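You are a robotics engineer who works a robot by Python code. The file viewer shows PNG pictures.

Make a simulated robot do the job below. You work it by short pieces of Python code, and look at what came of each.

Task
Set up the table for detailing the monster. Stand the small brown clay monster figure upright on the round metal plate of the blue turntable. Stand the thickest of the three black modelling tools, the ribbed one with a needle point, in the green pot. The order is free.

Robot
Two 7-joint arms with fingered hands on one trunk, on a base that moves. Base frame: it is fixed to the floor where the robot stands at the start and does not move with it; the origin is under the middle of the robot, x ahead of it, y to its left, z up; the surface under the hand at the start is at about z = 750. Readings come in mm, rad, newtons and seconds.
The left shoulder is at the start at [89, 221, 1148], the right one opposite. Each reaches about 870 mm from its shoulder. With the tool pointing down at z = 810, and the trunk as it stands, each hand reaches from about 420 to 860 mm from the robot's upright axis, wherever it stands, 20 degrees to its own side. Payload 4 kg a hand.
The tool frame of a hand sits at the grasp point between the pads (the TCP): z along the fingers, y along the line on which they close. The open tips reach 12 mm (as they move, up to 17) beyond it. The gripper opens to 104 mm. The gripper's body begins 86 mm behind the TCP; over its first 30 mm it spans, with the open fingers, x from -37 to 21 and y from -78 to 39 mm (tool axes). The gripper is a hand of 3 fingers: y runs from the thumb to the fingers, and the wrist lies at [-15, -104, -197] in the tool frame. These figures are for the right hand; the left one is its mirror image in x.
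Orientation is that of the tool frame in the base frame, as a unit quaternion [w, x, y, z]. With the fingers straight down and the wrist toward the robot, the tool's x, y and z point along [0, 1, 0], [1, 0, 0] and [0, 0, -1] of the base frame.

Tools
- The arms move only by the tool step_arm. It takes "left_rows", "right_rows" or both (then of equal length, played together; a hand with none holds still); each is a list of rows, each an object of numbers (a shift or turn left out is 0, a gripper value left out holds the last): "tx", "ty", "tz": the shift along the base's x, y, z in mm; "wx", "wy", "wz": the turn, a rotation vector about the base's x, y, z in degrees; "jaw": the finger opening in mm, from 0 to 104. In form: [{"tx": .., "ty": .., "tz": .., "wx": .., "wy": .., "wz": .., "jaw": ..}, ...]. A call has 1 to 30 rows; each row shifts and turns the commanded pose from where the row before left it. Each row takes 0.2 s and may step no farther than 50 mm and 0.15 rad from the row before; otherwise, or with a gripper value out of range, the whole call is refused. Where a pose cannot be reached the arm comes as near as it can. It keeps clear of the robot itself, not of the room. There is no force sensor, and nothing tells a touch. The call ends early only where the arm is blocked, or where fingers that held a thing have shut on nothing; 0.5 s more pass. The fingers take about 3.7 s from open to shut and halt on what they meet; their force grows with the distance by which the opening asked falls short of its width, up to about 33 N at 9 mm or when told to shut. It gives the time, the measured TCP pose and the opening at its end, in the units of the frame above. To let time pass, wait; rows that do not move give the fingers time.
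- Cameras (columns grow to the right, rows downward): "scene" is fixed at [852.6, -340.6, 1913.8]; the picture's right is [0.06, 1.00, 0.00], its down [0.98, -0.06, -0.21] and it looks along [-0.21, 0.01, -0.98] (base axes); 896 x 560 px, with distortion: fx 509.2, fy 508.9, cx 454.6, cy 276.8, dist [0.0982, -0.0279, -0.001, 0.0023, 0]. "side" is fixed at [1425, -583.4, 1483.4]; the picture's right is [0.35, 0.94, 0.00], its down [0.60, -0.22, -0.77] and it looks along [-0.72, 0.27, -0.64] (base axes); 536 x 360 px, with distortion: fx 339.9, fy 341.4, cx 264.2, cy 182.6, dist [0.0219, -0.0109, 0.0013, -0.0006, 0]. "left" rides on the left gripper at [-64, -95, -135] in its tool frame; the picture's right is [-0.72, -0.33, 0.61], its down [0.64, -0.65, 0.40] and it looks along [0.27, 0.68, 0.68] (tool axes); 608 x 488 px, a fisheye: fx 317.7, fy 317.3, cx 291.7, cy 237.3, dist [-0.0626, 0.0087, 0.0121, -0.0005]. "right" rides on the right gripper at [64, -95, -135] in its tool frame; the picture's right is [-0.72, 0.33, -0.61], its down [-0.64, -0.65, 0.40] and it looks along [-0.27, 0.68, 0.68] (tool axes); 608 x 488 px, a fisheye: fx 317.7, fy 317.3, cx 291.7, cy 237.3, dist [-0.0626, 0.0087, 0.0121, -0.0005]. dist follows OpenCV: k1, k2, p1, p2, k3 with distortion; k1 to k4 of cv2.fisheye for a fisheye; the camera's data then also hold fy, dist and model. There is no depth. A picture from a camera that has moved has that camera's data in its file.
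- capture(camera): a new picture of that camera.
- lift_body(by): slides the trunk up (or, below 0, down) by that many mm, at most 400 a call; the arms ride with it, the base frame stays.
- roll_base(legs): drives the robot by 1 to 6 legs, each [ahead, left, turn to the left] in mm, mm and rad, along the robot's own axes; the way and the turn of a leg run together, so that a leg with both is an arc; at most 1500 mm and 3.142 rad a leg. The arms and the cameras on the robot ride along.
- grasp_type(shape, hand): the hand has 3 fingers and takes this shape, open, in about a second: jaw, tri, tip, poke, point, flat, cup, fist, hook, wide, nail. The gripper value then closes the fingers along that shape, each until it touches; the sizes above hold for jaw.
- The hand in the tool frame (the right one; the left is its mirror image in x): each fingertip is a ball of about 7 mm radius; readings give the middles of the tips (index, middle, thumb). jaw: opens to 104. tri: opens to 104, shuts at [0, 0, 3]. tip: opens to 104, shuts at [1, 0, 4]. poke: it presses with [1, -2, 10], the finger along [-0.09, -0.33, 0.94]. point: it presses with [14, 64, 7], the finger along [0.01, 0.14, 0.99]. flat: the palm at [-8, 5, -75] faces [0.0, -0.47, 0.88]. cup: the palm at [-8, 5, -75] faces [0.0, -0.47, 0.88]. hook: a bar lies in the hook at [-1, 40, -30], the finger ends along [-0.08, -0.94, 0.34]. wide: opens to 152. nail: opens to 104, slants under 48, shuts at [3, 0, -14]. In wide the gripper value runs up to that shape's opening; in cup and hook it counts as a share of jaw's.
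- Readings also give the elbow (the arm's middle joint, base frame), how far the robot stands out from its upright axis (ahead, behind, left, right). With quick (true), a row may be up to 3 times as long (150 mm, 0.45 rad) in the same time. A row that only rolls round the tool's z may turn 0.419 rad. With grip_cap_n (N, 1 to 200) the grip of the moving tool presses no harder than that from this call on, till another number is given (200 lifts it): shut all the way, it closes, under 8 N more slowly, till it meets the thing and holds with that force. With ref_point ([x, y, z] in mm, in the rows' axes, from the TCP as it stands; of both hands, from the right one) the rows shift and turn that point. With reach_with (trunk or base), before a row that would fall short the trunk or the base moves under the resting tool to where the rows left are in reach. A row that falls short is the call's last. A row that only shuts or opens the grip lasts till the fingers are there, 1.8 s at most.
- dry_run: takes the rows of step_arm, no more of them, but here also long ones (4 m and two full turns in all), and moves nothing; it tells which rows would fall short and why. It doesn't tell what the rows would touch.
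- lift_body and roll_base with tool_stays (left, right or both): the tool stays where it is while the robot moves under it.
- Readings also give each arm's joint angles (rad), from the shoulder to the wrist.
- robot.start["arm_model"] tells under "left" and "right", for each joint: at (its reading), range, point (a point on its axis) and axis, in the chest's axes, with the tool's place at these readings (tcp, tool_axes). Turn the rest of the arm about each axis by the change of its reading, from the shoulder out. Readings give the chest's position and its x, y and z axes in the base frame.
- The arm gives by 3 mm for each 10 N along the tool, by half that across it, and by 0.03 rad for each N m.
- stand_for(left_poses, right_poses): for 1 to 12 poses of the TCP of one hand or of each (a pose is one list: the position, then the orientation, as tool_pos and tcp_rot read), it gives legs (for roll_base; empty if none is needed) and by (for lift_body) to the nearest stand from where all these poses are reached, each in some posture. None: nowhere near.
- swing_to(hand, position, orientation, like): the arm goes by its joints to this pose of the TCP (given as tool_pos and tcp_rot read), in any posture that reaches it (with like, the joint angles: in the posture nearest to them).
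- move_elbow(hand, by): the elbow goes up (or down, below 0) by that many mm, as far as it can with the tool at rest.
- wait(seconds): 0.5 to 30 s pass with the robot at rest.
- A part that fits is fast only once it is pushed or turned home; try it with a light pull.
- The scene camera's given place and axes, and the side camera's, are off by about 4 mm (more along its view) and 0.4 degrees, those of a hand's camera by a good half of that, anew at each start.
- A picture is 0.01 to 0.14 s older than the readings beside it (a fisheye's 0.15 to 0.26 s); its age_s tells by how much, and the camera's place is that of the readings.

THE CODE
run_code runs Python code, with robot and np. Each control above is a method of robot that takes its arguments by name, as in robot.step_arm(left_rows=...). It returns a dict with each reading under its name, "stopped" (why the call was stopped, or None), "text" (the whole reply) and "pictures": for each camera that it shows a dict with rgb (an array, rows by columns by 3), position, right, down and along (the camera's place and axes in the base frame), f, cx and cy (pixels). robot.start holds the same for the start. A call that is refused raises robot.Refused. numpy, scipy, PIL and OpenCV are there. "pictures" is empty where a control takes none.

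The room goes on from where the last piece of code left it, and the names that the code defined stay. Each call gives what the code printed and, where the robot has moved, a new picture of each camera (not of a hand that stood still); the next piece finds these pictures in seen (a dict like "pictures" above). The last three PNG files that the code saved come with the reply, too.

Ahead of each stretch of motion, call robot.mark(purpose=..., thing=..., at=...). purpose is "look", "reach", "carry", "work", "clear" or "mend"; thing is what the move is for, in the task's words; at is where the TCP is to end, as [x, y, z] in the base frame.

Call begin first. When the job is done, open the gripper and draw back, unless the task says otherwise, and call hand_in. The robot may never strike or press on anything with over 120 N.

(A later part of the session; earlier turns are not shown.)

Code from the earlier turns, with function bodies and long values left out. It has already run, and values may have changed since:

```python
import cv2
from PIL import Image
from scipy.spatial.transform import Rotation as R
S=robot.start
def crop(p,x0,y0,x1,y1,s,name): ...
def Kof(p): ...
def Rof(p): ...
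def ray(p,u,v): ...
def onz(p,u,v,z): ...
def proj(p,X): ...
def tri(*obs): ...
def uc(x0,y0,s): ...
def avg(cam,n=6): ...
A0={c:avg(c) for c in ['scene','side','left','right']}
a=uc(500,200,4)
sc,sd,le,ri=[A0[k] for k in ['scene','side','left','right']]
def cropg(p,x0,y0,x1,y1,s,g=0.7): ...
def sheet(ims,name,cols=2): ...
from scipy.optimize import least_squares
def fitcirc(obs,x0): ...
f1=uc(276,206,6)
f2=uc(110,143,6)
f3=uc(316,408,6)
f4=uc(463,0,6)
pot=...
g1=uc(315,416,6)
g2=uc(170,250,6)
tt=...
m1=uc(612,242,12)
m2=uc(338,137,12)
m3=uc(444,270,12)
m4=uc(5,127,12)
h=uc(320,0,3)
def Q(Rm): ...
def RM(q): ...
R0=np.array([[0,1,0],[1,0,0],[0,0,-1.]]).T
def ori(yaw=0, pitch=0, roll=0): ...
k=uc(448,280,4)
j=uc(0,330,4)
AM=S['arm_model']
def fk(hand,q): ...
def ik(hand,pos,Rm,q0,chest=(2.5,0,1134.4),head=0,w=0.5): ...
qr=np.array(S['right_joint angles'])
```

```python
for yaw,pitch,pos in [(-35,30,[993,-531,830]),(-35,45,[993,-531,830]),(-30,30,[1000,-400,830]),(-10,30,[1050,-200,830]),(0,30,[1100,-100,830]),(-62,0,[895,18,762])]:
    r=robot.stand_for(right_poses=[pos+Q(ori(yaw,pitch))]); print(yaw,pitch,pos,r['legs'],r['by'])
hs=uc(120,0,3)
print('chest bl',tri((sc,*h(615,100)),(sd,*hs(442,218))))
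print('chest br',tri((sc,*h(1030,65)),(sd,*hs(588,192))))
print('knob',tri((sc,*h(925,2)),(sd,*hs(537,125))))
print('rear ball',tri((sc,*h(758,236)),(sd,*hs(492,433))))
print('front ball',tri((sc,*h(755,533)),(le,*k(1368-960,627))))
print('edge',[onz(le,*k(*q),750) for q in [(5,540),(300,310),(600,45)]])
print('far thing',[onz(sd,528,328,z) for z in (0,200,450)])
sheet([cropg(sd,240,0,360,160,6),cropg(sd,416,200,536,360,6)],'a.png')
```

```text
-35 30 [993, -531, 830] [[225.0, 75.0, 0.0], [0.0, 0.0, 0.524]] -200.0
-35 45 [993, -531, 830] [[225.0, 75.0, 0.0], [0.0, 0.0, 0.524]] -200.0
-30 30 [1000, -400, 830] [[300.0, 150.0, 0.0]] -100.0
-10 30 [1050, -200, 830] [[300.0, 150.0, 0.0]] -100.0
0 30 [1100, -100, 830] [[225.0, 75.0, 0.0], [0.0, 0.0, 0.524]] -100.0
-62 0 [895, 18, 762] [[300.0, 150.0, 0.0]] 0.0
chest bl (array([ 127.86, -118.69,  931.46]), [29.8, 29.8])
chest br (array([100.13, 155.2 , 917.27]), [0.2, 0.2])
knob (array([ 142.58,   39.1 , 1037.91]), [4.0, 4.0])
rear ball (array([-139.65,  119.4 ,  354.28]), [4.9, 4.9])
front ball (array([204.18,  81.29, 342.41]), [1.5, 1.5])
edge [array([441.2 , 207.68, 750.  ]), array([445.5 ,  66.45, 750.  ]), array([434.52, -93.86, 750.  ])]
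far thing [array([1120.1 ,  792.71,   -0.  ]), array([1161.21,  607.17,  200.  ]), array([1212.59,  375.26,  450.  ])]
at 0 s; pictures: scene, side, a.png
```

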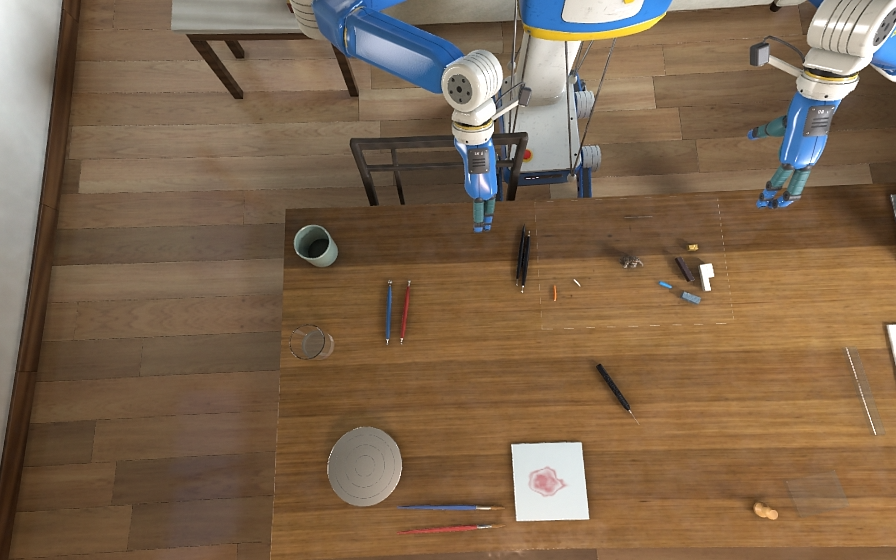

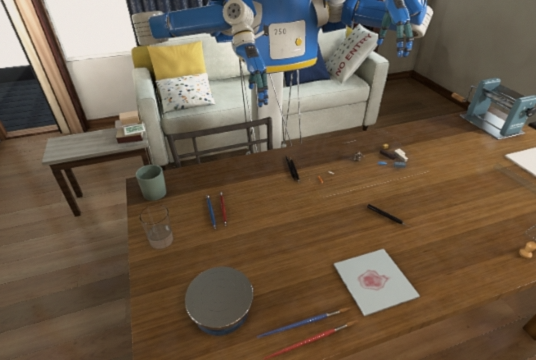

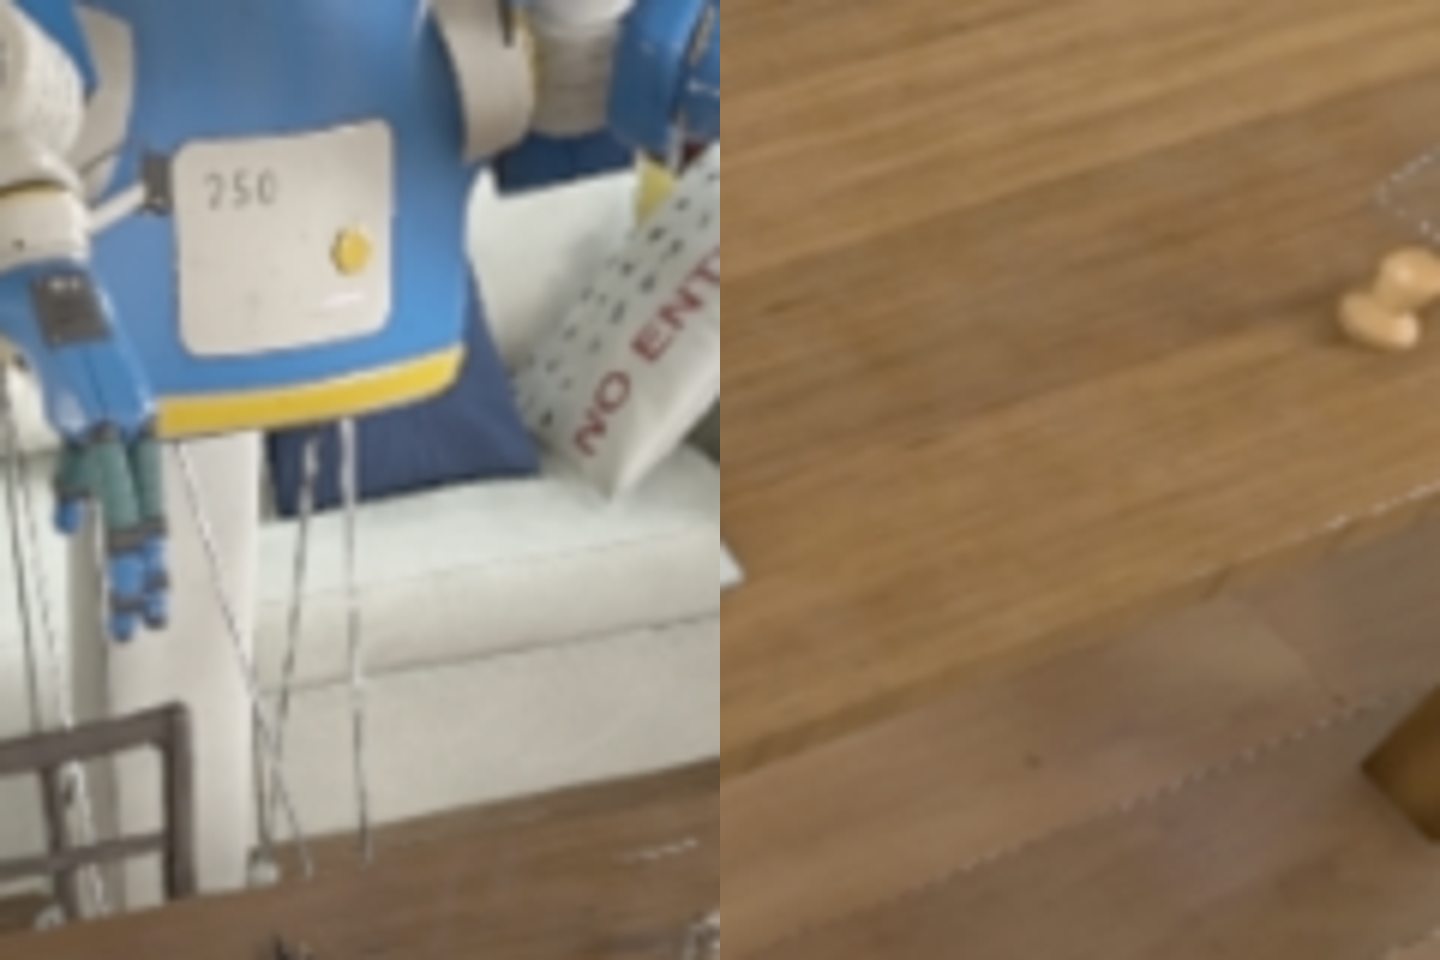

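```python
def elbow(hand,q,chest,head=0):
    return R.from_euler('z',head).apply(fk(hand,q)[2][3])+chest
for bx,by,hd in [(280,150,0),(290,150,0.1),(280,150,0.2),(300,150,0)]:
  for lift in [-100]:
    ch=np.array([bx,by,1134+lift])
    for pitch in [0,10,15,20,25]:
        q,e=ik('right',[990,-528,828],ori(-38,pitch),np.array([1.2,1.2,-.5,.8,-1.9,.8,-2.2]),ch,hd)
        print(bx,by,hd,lift,pitch,q,round(e,1),elbow('right',q,ch,hd))
```

```text
280 150 0 -100 0 [ 1.26  1.01 -1.31  0.22 -1.53  0.83 -2.97] 22.1 [ 619.62 -268.3  1036.15]
280 150 0 -100 10 [ 1.09  1.05 -0.77  0.44 -2.08  0.77 -2.81] 0.0 [ 595.11 -293.82 1014.3 ]
280 150 0 -100 15 [ 0.98  1.14 -0.81  0.67 -2.17  0.71 -2.59] 0.0 [ 566.38 -318.76 1005.91]
280 150 0 -100 20 [ 0.91  1.19 -0.82  0.8  -2.3   0.65 -2.4 ] 0.0 [ 547.66 -332.06 1000.67]
280 150 0 -100 25 [ 0.83  1.22 -0.78  0.9  -2.49  0.61 -2.23] 0.0 [ 533.43 -340.06  992.28]
290 150 0.1 -100 0 [ 1.16  1.17 -1.2   0.31 -1.56  0.86 -2.97] 7.4 [ 633.11 -279.71 1037.99]
290 150 0.1 -100 10 [ 0.85  1.3  -0.74  0.72 -2.03  0.79 -2.66] 0.0 [ 579.43 -324.47 1015.22]
290 150 0.1 -100 15 [ 0.78  1.36 -0.77  0.86 -2.12  0.7  -2.48] 0.0 [ 559.66 -337.36 1015.99]
290 150 0.1 -100 20 [ 0.7   1.4  -0.77  0.97 -2.27  0.63 -2.28] 0.0 [ 544.64 -345.76 1015.16]
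290 150 0.1 -100 25 [ 0.62  1.41 -0.7   1.04 -2.46  0.59 -2.1 ] 0.0 [ 532.28 -351.32 1008.27]
280 150 0.2 -100 0 [ 1.04  1.3  -1.11  0.35 -1.55  0.86 -2.97] 8.0 [ 633.36 -278.44 1037.9 ]
280 150 0.2 -100 10 [ 0.72  1.41 -0.7   0.73 -1.93  0.75 -2.67] 0.0 [ 582.38 -318.75 1021.75]
280 150 0.2 -100 15 [ 0.64  1.47 -0.75  0.87 -2.01  0.65 -2.47] 0.0 [ 563.29 -330.85 1027.74]
280 150 0.2 -100 20 [ 0.57  1.52 -0.77  0.97 -2.17  0.56 -2.25] 0.0 [ 549.47 -338.46 1031.8 ]
280 150 0.2 -100 25 [ 0.47  1.53 -0.69  1.05 -2.4   0.53 -2.02] 0.0 [ 537.73 -344.02 1027.45]
300 150 0 -100 0 [ 1.25  1.04 -1.26  0.26 -1.56  0.86 -2.97] 9.2 [ 631.19 -278.69 1037.77]
300 150 0 -100 10 [ 0.97  1.18 -0.79  0.69 -2.09  0.81 -2.66] 0.0 [ 578.89 -325.39 1010.88]
300 150 0 -100 15 [ 0.9   1.24 -0.8   0.84 -2.19  0.73 -2.49] 0.0 [ 558.37 -339.41 1007.79]
300 150 0 -100 20 [ 0.83  1.27 -0.79  0.95 -2.33  0.67 -2.32] 0.0 [ 542.66 -348.42 1003.59]
300 150 0 -100 25 [ 0.75  1.28 -0.74  1.03 -2.51  0.63 -2.16] 0.0 [ 529.91 -354.04  994.8 ]
at 0 s; pictures: none, as the robot has not moved
```

```python
robot.mark(purpose='reach',thing='small brown clay monster figure',at=[597,85,775])
r=robot.lift_body(by=-100);print(r['text'])
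A1={c:avg(c) for c in ['left','right']}
def around(p,X,hw,s,g=0.7):
    u,v=proj(p,X)[0];H,W=p['rgb'].shape[:2]
    x0=int(np.clip(round(u)-hw,0,W-2*hw));y0=int(np.clip(round(v)-hw,0,H-2*hw));print('crop',x0,y0,s)
    return cropg(p,x0,y0,x0+2*hw,y0+2*hw,s,g)
sheet([around(A1[c],[598,85,770],25,12) for c in A1],'a.png')
```

```text
clock: 1.8
left_tool_pos: [536.1, 170.3, 1020.9]
left_tcp_rot: [-0.001, 0.707, 0.707, 0.0]
left_finger_gap: 103.7
left_shape: jaw
left_fingertips: [[-5.8, 57.8, 2.9], [11.1, 58.7, 4.2], [0.0, -59.3, 2.3]]
left_joint angles: [1.152, 0.97, -0.426, 2.051, 1.114, -1.923, 0.986]
left_elbow: [336.0, 425.4, 1028.6]
right_tool_pos: [514.6, -271.8, 932.0]
right_tcp_rot: [-0.001, 0.707, 0.708, 0.0]
right_finger_gap: 103.6
right_shape: jaw
right_fingertips: [[5.7, 58.1, 3.3], [-11.3, 59.0, 4.3], [-0.2, -58.7, 2.5]]
right_joint angles: [0.846, 1.492, -0.527, 2.213, -1.895, 1.375, -2.192]
right_elbow: [202.3, -520.9, 1064.3]
trunk travel left (down, up): [-451.0, 489.0]
robot x, y, heading: [1.7, 0.4, -0.002]
stands out: [612.0, 306.0, 503.0, 591.0]
chest position: [1.4, -0.3, 1035.1]
chest axes: [[1.0, 0.0, -0.0022], [0.0, 1.0, 0.0007], [0.0022, -0.0007, 1.0]]
crop 425 243 12
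crop 0 68 12
at 2 s; pictures: scene, right, left, side, a.png
```

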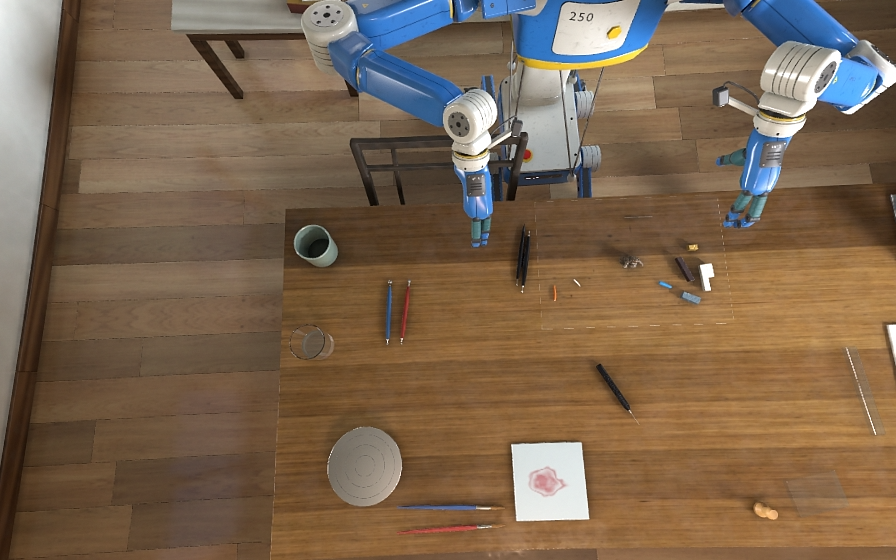

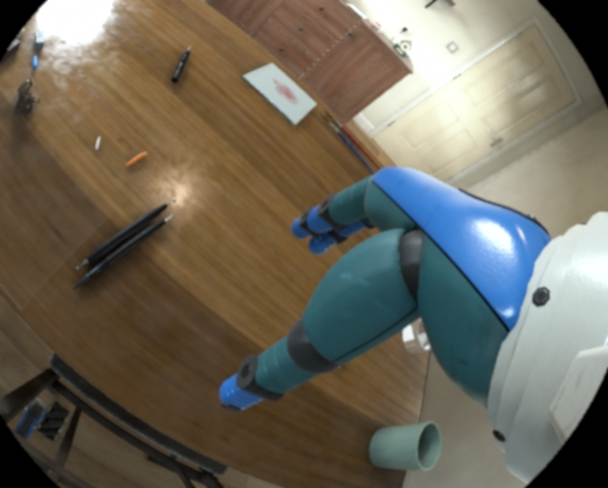

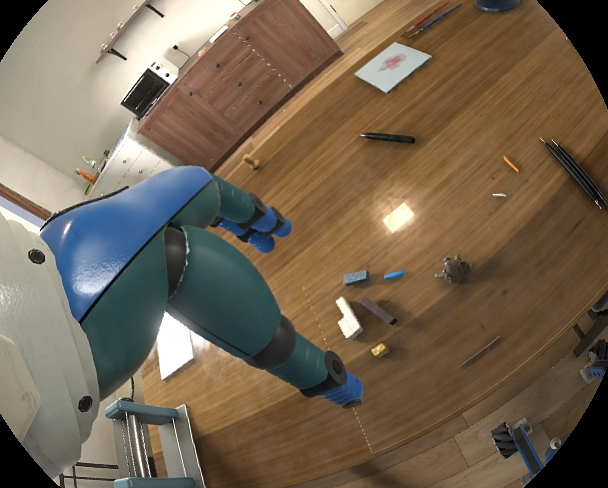

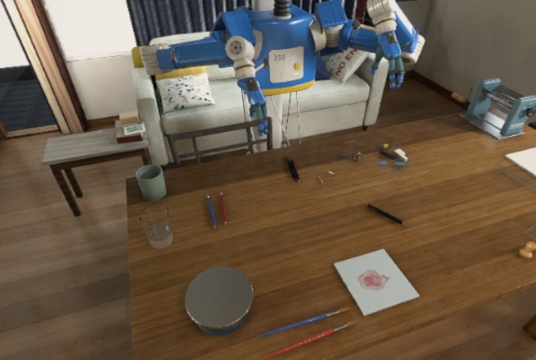

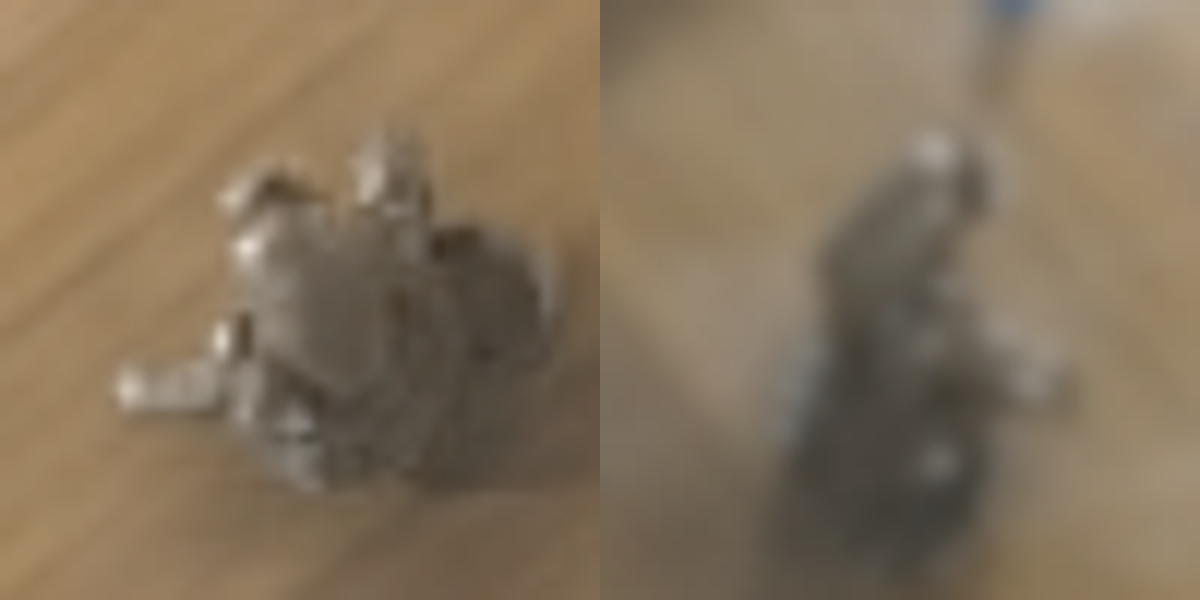

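```python
from scipy.interpolate import PchipInterpolator
from scipy.spatial.transform import Slerp
last=r
def pose(hand='right',r=None):
    r=r or last; return np.array(r[hand+'_tool_pos'],float),RM(r[hand+'_tcp_rot'])
def plan(wps,hand='right',step=35,astep=6.5,jaw=None,jaw0=None,n=None,ease=True,start=None):
    p0,Rm0=start or pose(hand)
    ps=[p0]+[np.array(w[0],float) for w in wps];Rs=[Rm0]
    for w in wps: Rs.append(Rs[-1] if w[1] is None else w[1])
    Rs=R.from_matrix(np.array(Rs))
    d=[max(np.linalg.norm(ps[i+1]-ps[i])/step,np.degrees((Rs[i+1]*Rs[i].inv()).magnitude())/astep,1e-3) for i in range(len(wps))]
    s=np.r_[0,np.cumsum(d)];n=n or max(1,int(np.ceil(s[-1]*(1.15 if ease else 1))))
    v=np.ones(n)
    if ease and n>=4: v[0]=v[-1]=.45;v[1]=v[-2]=.85
    t=np.clip(np.r_[0,np.cumsum(v)]/v.sum()*s[-1],0,s[-1])
    P=PchipInterpolator(s,np.array(ps))(t);RR=Slerp(s,Rs)(t);rows=[]
    j0=last[hand+'_finger_gap'] if jaw0 is None else jaw0
    for i in range(n):
        dp=P[i+1]-P[i];w=np.degrees((RR[i+1]*RR[i].inv()).as_rotvec())
        row=dict(zip(['tx','ty','tz','wx','wy','wz'],map(float,np.r_[dp,w])))
        if jaw is not None: row['jaw']=float(jaw)
        rows.append(row)
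    return rows
def show(r,hand='right'):
    print({k:r[k] for k in ['stopped','clock']+[hand+s for s in ['_tool_pos','_tcp_rot','_finger_gap','_fingertips','_joint angles','_elbow']]+['chest position','robot x, y, heading']})
def go(rows,hand='right',**kw):
    global last
    last=robot.step_arm(**{hand+'_rows':rows},**kw);show(last,hand);return last
rows=plan([([590,25,835],ori(0,15))],jaw=56)
d=robot.dry_run(right_rows=rows);print(len(rows),d['text'])
```

```text
11 every row is in reach
right fingertips at the last pose, as now bent (base frame): [[647.0, 33.0, 847.0], [648.0, 16.0, 847.0], [533.0, 27.0, 818.0]]
at 2 s; pictures: scene, side
```

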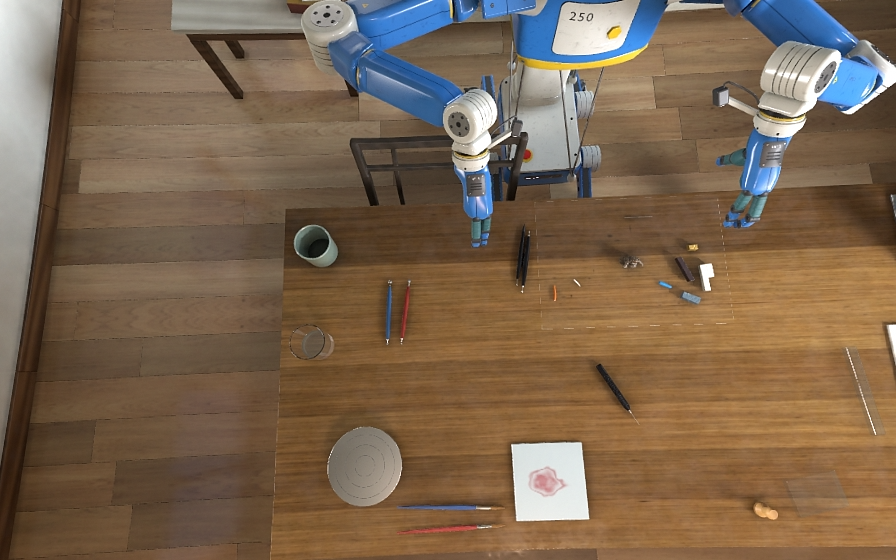

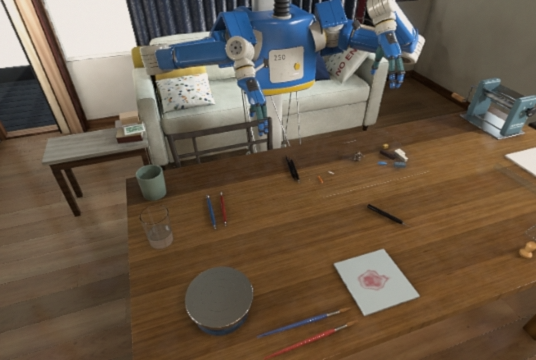

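```python
go(rows)
A2={c:avg(c) for c in ['left','right']}
sheet([around(A2['left'],[598,85,770],40,10),around(A2['right'],[598,85,770],50,8)],'a.png')
```

```text
{'stopped': None, 'clock': 5.1, 'right_tool_pos': [589.5, 26.5, 834.3], 'right_tcp_rot': [0.094, 0.7, 0.702, 0.091], 'right_finger_gap': 55.4, 'right_fingertips': [[6.1, 35.4, 4.1], [-11.5, 35.2, 3.7], [-0.5, -36.4, 3.8]], 'right_joint angles': [1.257, 0.588, -1.194, 1.909, -2.674, 1.573, -1.646], 'right_elbow': [391.0, -307.6, 988.4], 'chest position': [2.4, 0.4, 1035.9], 'robot x, y, heading': [1.7, 0.4, -0.002]}
crop 411 226 10
crop 107 231 8
at 5 s; pictures: scene, right, side, a.png
```

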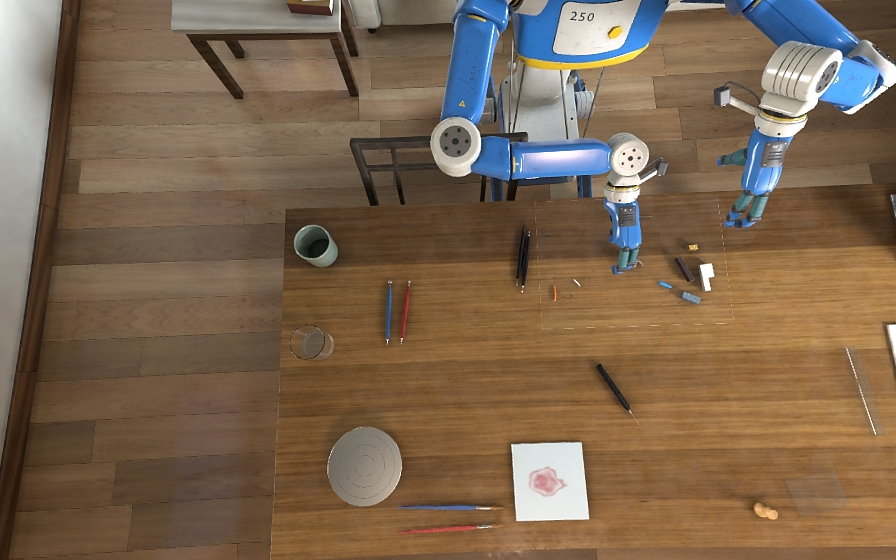

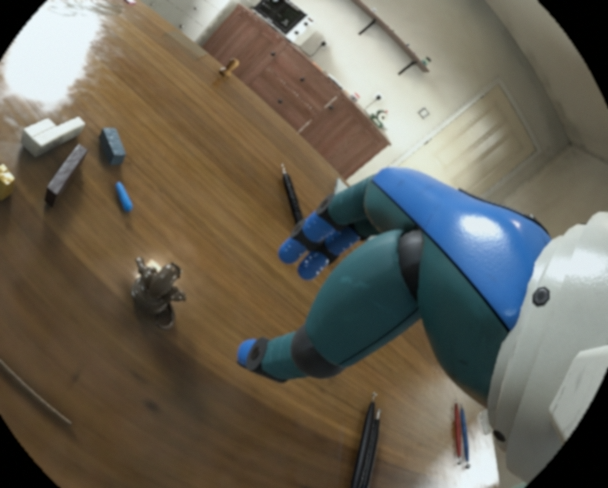

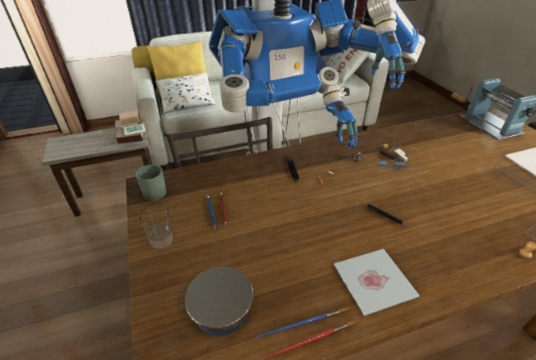

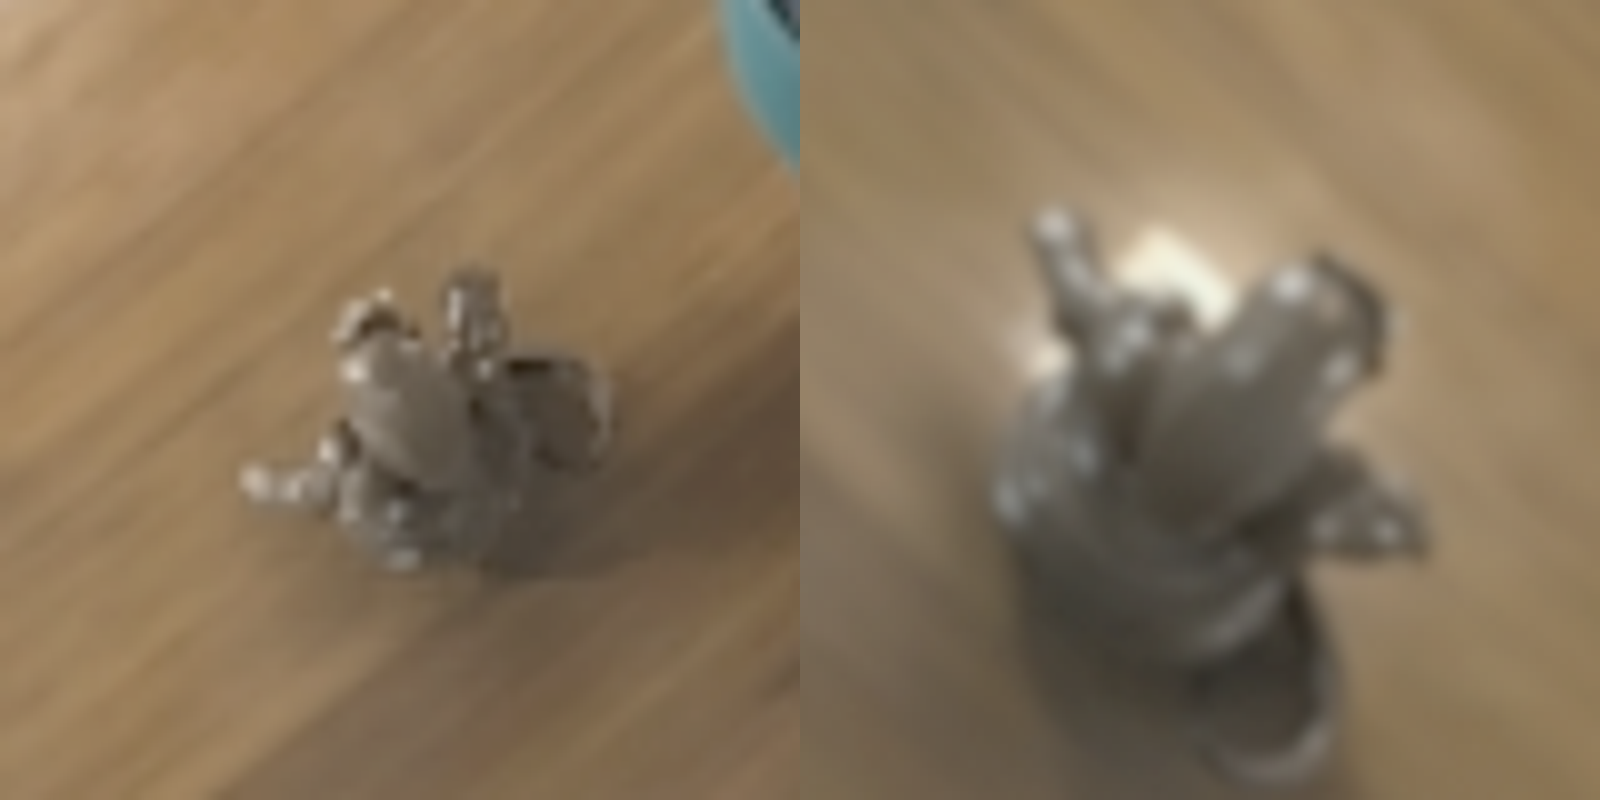

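```python
from PIL import ImageDraw
def virt(p,X,half=35,ppm=8,g=0.7,grid=True):
    X=np.array(X,float);o=np.array(p['position'],float);d=X-o;d/=np.linalg.norm(d)
    e1=np.cross(d,[0,0,1.]);e1/=np.linalg.norm(e1);e2=np.cross(d,e1);n=int(2*half*ppm)
    uu,vv=np.meshgrid((np.arange(n)-n/2)/ppm,(np.arange(n)-n/2)/ppm)
    W=X+uu.reshape(-1,1)*e1+vv.reshape(-1,1)*e2;uv=proj(p,W).astype(np.float32)
    im=cv2.remap((255*(p['rgb']/255.)**g).astype(np.uint8),uv[:,0].reshape(n,n),uv[:,1].reshape(n,n),cv2.INTER_CUBIC)
    im=Image.fromarray(im)
    back=lambda u,v:proj(p,X+(u-n/2)/ppm*e1+(v-n/2)/ppm*e2)[0]
    def fwd(Y):
        Y=np.array(Y,float);t=((X-o)@d)/((Y-o)@d);Z=o+(Y-o)*t-X;return Z@e1*ppm+n/2,Z@e2*ppm+n/2
    ImageDraw.Draw(im).text((4,4),'az %.0f el %.0f'%(np.degrees(np.arctan2(d[1],d[0])),np.degrees(np.arcsin(-d[2]))),fill=(255,255,0))
    return im,back,fwd
views=[sc,sd,A1['left'],A0['right'],A1['right'],A2['right']]
V=[virt(p,[598,85,770],40,7) for p in views]
sheet([v[0] for v in V],'a.png',3)
```

```text
at 5 s; pictures: a.png
```

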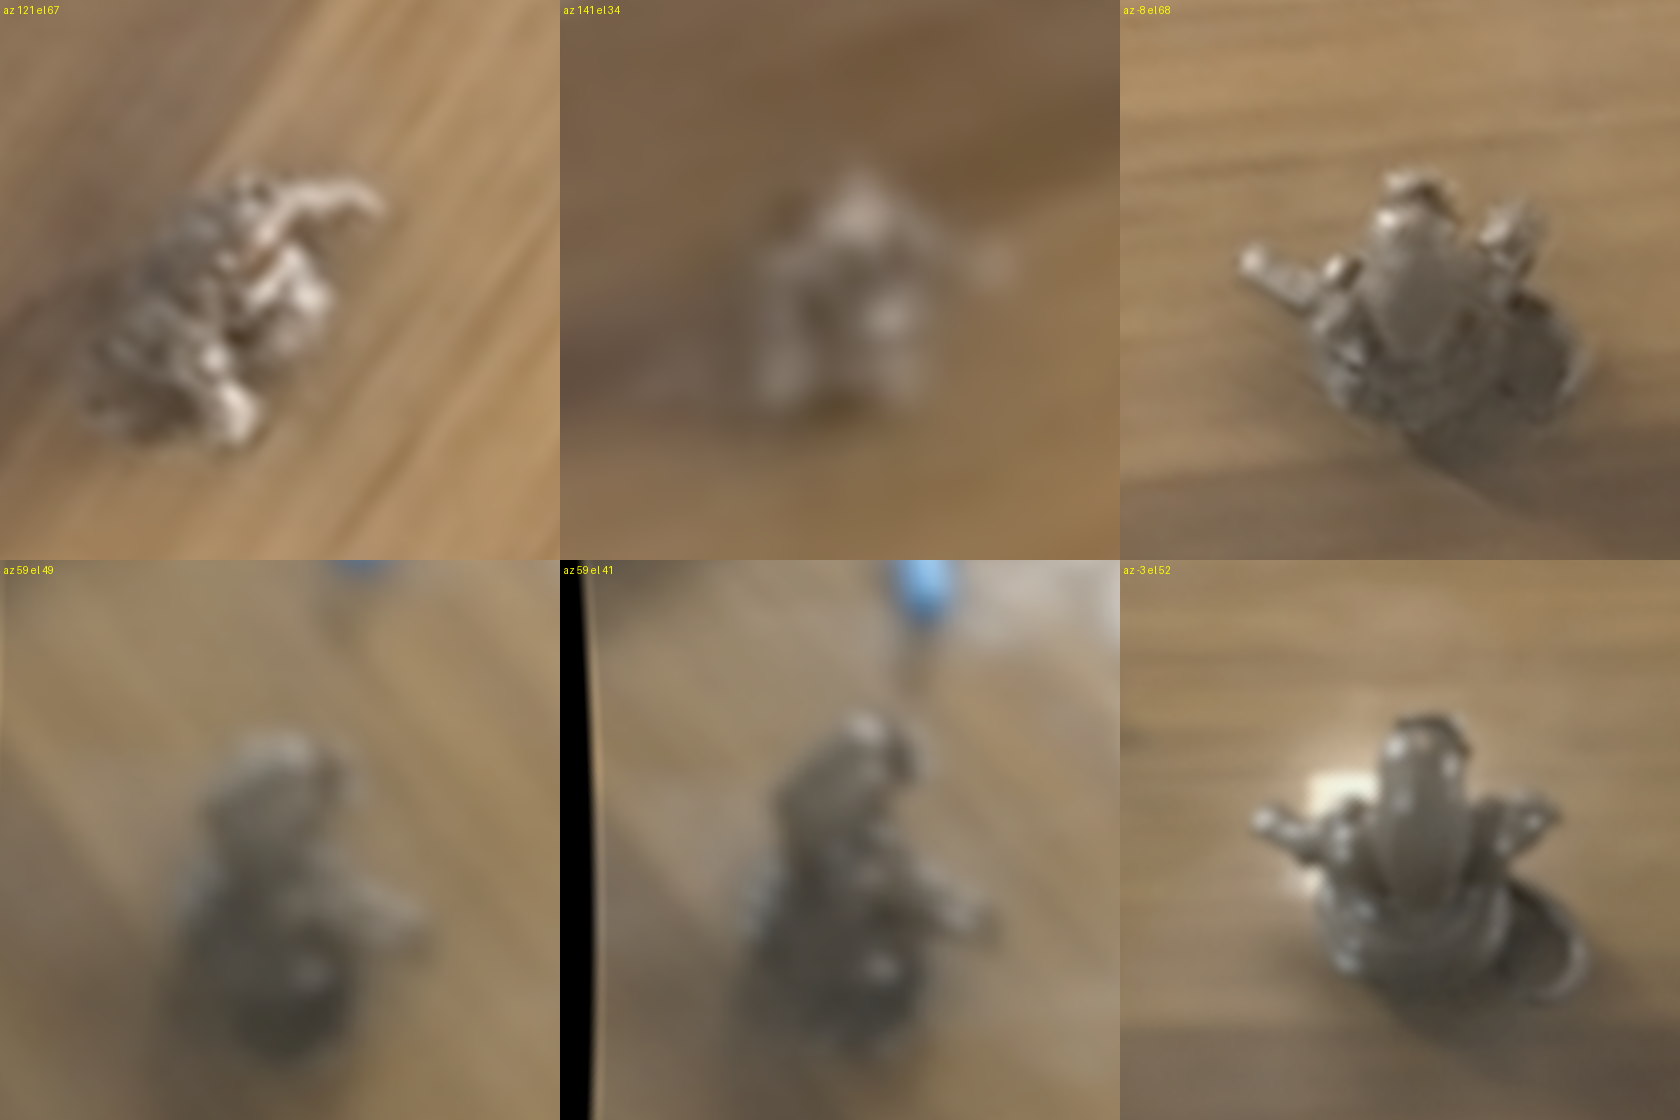

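```python
def ortho(p,X,half=30,ppm=3):
    n=int(2*half*ppm);uu,vv=np.meshgrid((np.arange(n)-n/2)/ppm,(np.arange(n)-n/2)/ppm)
    W=np.c_[X[0]+vv.ravel(),X[1]+uu.ravel(),np.full(n*n,X[2])];uv=proj(p,W).astype(np.float32)
    return cv2.remap(p['rgb'],uv[:,0].reshape(n,n),uv[:,1].reshape(n,n),cv2.INTER_CUBIC)
F={'white':[635,-43,753],'orange':[657,-97,753],'blue':[652,152,755],'ball1':[648,-170,755],'ball2':[505,-141,755],'knot':list(onz(A2['right'],152,406,750)),
 'wire1':list(onz(A2['right'],70,423,752)),'p1':list(onz(sc,511,443,751)),'p2':list(onz(sc,581,442,751)),'p3':list(onz(sc,590,519,751)),'p4':list(onz(sc,516,521,751)),'penback':[823,-20,756],'penfront':[922,34,756],'yellow':list(onz(sc,692.5,247,757))}
VW=[('scene',sc),('side',sd),('left',A0['left']),('left',A1['left']),('right',A0['right']),('right',A1['right']),('right',A2['right'])]
def tiles(F,VW,name,half=20,ppm=3):
    ims=[]
    for c,p in VW:
        for k_,X in F.items():
            im=Image.fromarray(ortho(p,X,half,ppm));dr=ImageDraw.Draw(im);m=half*ppm
            dr.line([m-4,m,m+4,m],fill=(255,0,0));dr.line([m,m-4,m,m+4],fill=(255,0,0));dr.text((2,2),k_,fill=(255,255,0));ims.append(im)
    sheet(ims,name,len(F))
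tiles(F,VW,'a.png')
```

```text
at 5 s; pictures: a.png
```

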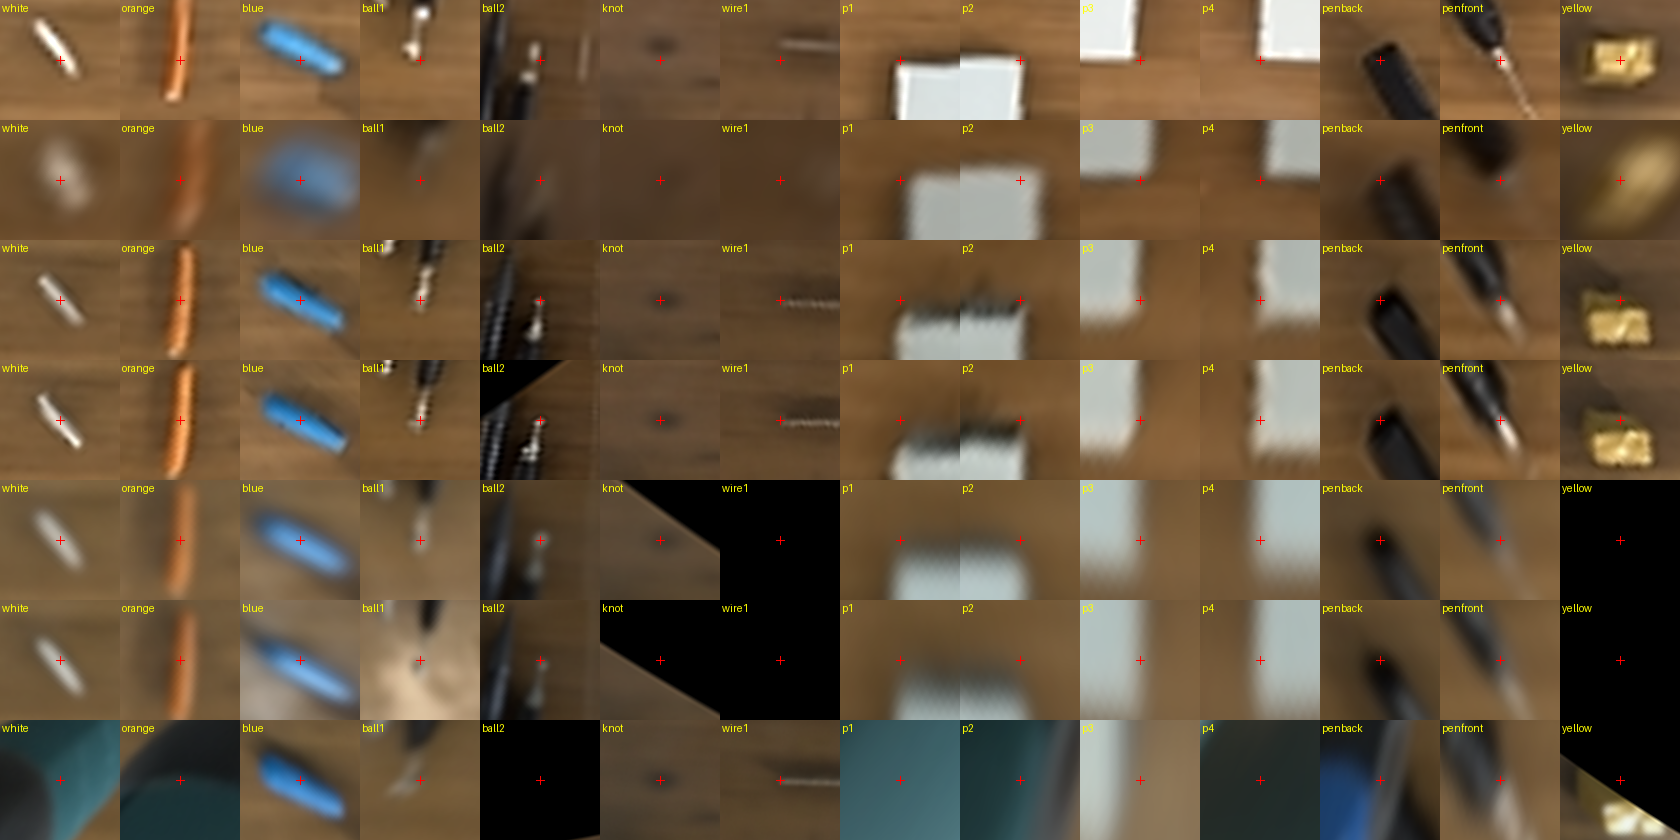

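```python
sc2=dict(sc);sc2['position']=sc['position']+np.array([4.5,1,0])
def ob(i,u,v):
    p=views[i] if i else sc2
    return (p,*V[i][1](u-560*(i%3),v-560*(i//3)))
print('lhand',tri(ob(0,372,205),ob(2,1252,260),ob(5,1265,820)))
print('rhand',tri(ob(0,235,425),ob(2,1520,215),ob(4,975,920),ob(5,1542,810)))
print('jaw',tri(ob(0,318,305),ob(2,1420,180),ob(4,905,755),ob(5,1427,720)))
print('snout',tri(ob(2,1410,212),ob(4,868,722),ob(3,290,742),ob(5,1422,740)))
print('headback',tri(ob(2,1415,358),ob(4,782,805),ob(5,1420,910)))
print('tail',tri(ob(0,115,395),ob(2,1545,365),ob(4,865,1005),ob(5,1545,950)))
print('lsh',tri(ob(2,1340,268),ob(5,1350,808),ob(0,262,232)))
sil={0:[(80,375),(140,295),(160,240),(240,175),(350,180),(388,210),(300,225),(335,300),(300,355),(245,365),(260,415),(235,448),(180,425),(100,435)],
2:[(1238,250),(1262,245),(1315,278),(1335,255),(1365,262),(1385,175),(1440,178),(1465,245),(1490,205),(1540,205),(1525,290),(1570,315),(1590,370),(1560,420),(1500,400),(1420,432),(1350,415),(1310,350),(1305,310),(1240,275)],
4:[(865,708),(910,735),(920,775),(888,805),(930,865),(995,915),(985,942),(930,935),(925,1010),(890,1050),(830,1050),(750,1010),(742,920),(782,855),(775,790),(820,735)],
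5:[(1250,815),(1270,805),(1320,825),(1350,798),(1375,805),(1385,730),(1425,712),(1465,735),(1472,800),(1530,792),(1560,815),(1510,875),(1565,910),(1587,960),(1555,1000),(1490,975),(1420,995),(1340,975),(1315,920),(1315,865),(1255,835)]}
gx,gy,gz=np.meshgrid(np.arange(570,630,1.),np.arange(55,115,1.),np.arange(752,800,1.),indexing='ij')
G=np.c_[gx.ravel(),gy.ravel(),gz.ravel()];ins=np.ones(len(G),bool)
for i,pl in sil.items():
    p=ob(i,*pl[0])[0];poly=np.array([ob(i,*q)[1:] for q in pl]);m=np.zeros((p['rgb'].shape[0]*8,p['rgb'].shape[1]*8),np.uint8)
    cv2.fillPoly(m,[np.round(poly*8).astype(np.int32)],1);uv=np.round(proj(p,G)*8).astype(int).clip(0);ins&=m[uv[:,1],uv[:,0]]>0
H=ins.reshape(gx.shape);ims=[]
for z in range(752,800,4):
    im=Image.fromarray((H[:,:,z-752]*200).astype(np.uint8)).resize((300,300),Image.NEAREST).convert('RGB');dr=ImageDraw.Draw(im)
    for t in range(0,300,50):dr.line([0,t,300,t],fill=(0,90,0));dr.text((0,t),str(570+t//5));dr.line([t+25,0,t+25,300],fill=(0,90,0));dr.text((t+25,288),str(60+t//5))
    dr.text((140,2),'z %d'%z,fill=(255,255,0));ims.append(im)
sheet(ims,'a.png',4)
sheet([virt(p,[598,85,770],32,12,0.55)[0] for p in [avg('left',12),avg('right',12)]],'b.png')
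```

```text
lhand (array([606.58, 105.07, 764.58]), [0.1, 0.6, 0.5])
rhand (array([607.49,  64.82, 765.27]), [0.3, 1.2, 0.6, 1.7])
jaw (array([609.19,  81.46, 782.13]), [2.6, 1.5, 2.5, 0.9])
snout (array([599.29,  82.89, 791.54]), [0.6, 1.9, 0.9, 1.5])
headback (array([583.95,  84.16, 778.79]), [1.5, 5.0, 3.9])
tail (array([588.27,  64.41, 756.69]), [1.0, 1.2, 2.1, 1.0])
lsh (array([598.51,  91.56, 775.47]), [1.9, 1.0, 2.6])
at 5 s; pictures: a.png, b.png
```

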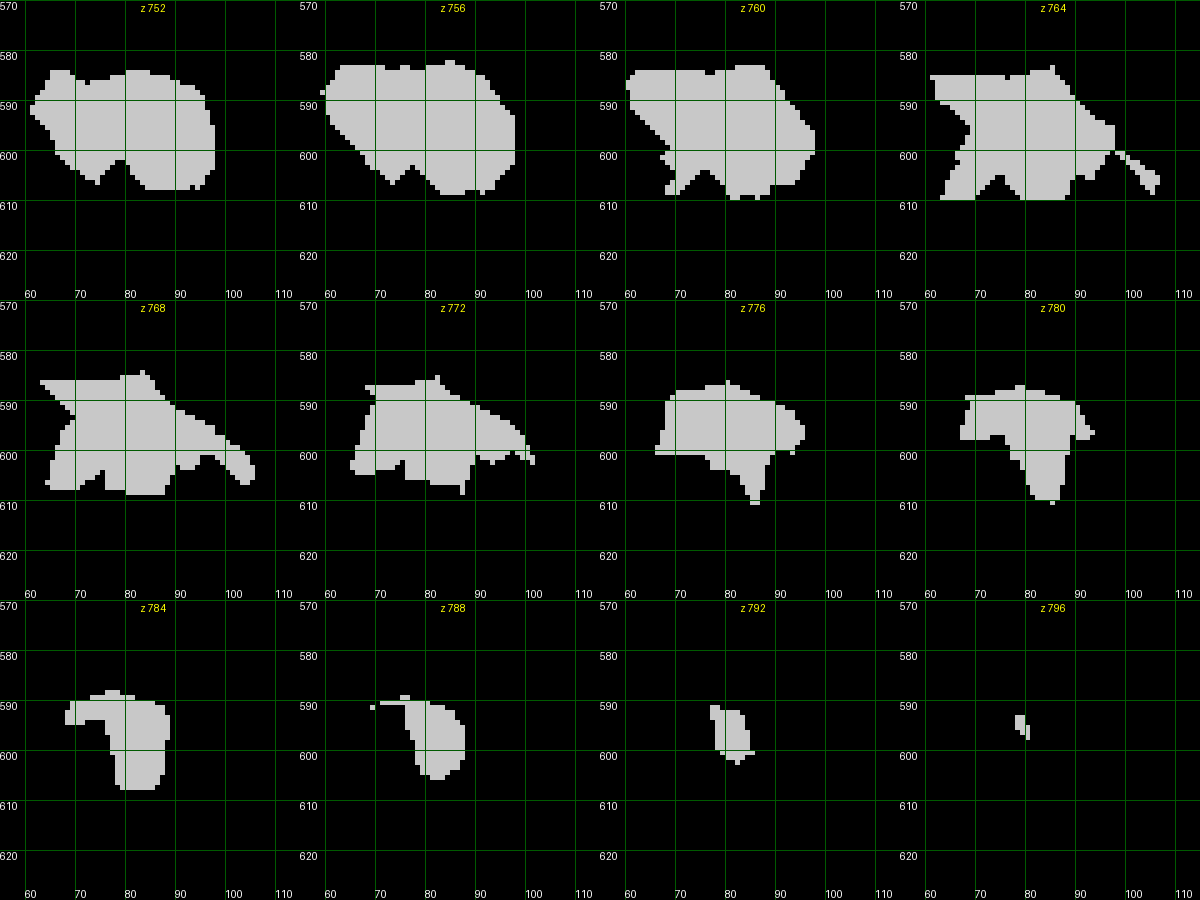

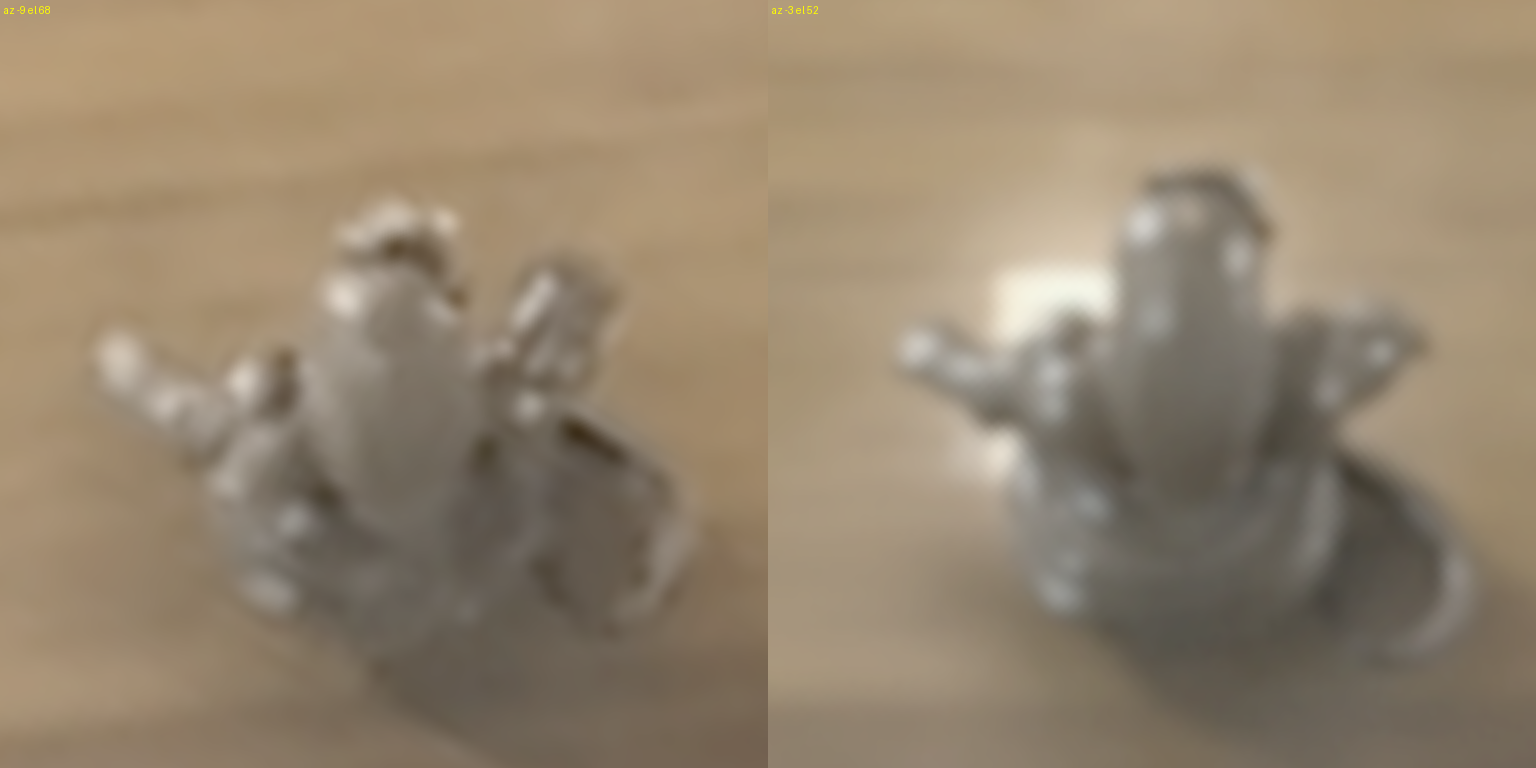

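```python
Rg=ori(9,10)
rows=plan([([595,78,820],Rg),([595.5,84.5,802],Rg),([594.5,84.5,771],Rg)],step=14,astep=3,jaw=41)
print(len(rows));go(rows)
def tips(r=None,hand='right'):
    r=r or last;p,Rm=pose(hand,r);return p+np.array(r[hand+'_fingertips'])@Rm.T
print(tips())
A3={c:avg(c) for c in ['right','side','scene','left']}
def vt(p,X,half,ppm,pts=(),g=.6):
    im,b_,f_=virt(p,X,half,ppm,g);dr=ImageDraw.Draw(im)
    for t in pts:
        u,v=f_(t);dr.ellipse([u-3,v-3,u+3,v+3],outline=(255,0,0))
    return im
sheet([vt(p,[598,85,770],50,6,tips()) for p in A3.values()],'a.png')
```

```text
9
{'stopped': None, 'clock': 7.3, 'right_tool_pos': [594.3, 84.0, 771.1], 'right_tcp_rot': [0.056, 0.649, 0.755, 0.066], 'right_finger_gap': 39.8, 'right_fingertips': [[5.7, 27.0, 4.2], [-11.0, 26.9, 4.2], [0.7, -27.6, 2.7]], 'right_joint angles': [1.232, 0.445, -1.258, 1.698, -2.658, 1.372, -1.742], 'right_elbow': [396.2, -266.9, 960.1], 'chest position': [4.2, 0.4, 1035.6], 'robot x, y, heading': [1.7, 0.4, -0.002]}
[[620.45  93.74 771.63]
 [622.86  77.21 771.59]
 [567.78  80.69 763.68]]
at 7 s; pictures: scene, right, side, a.png
```

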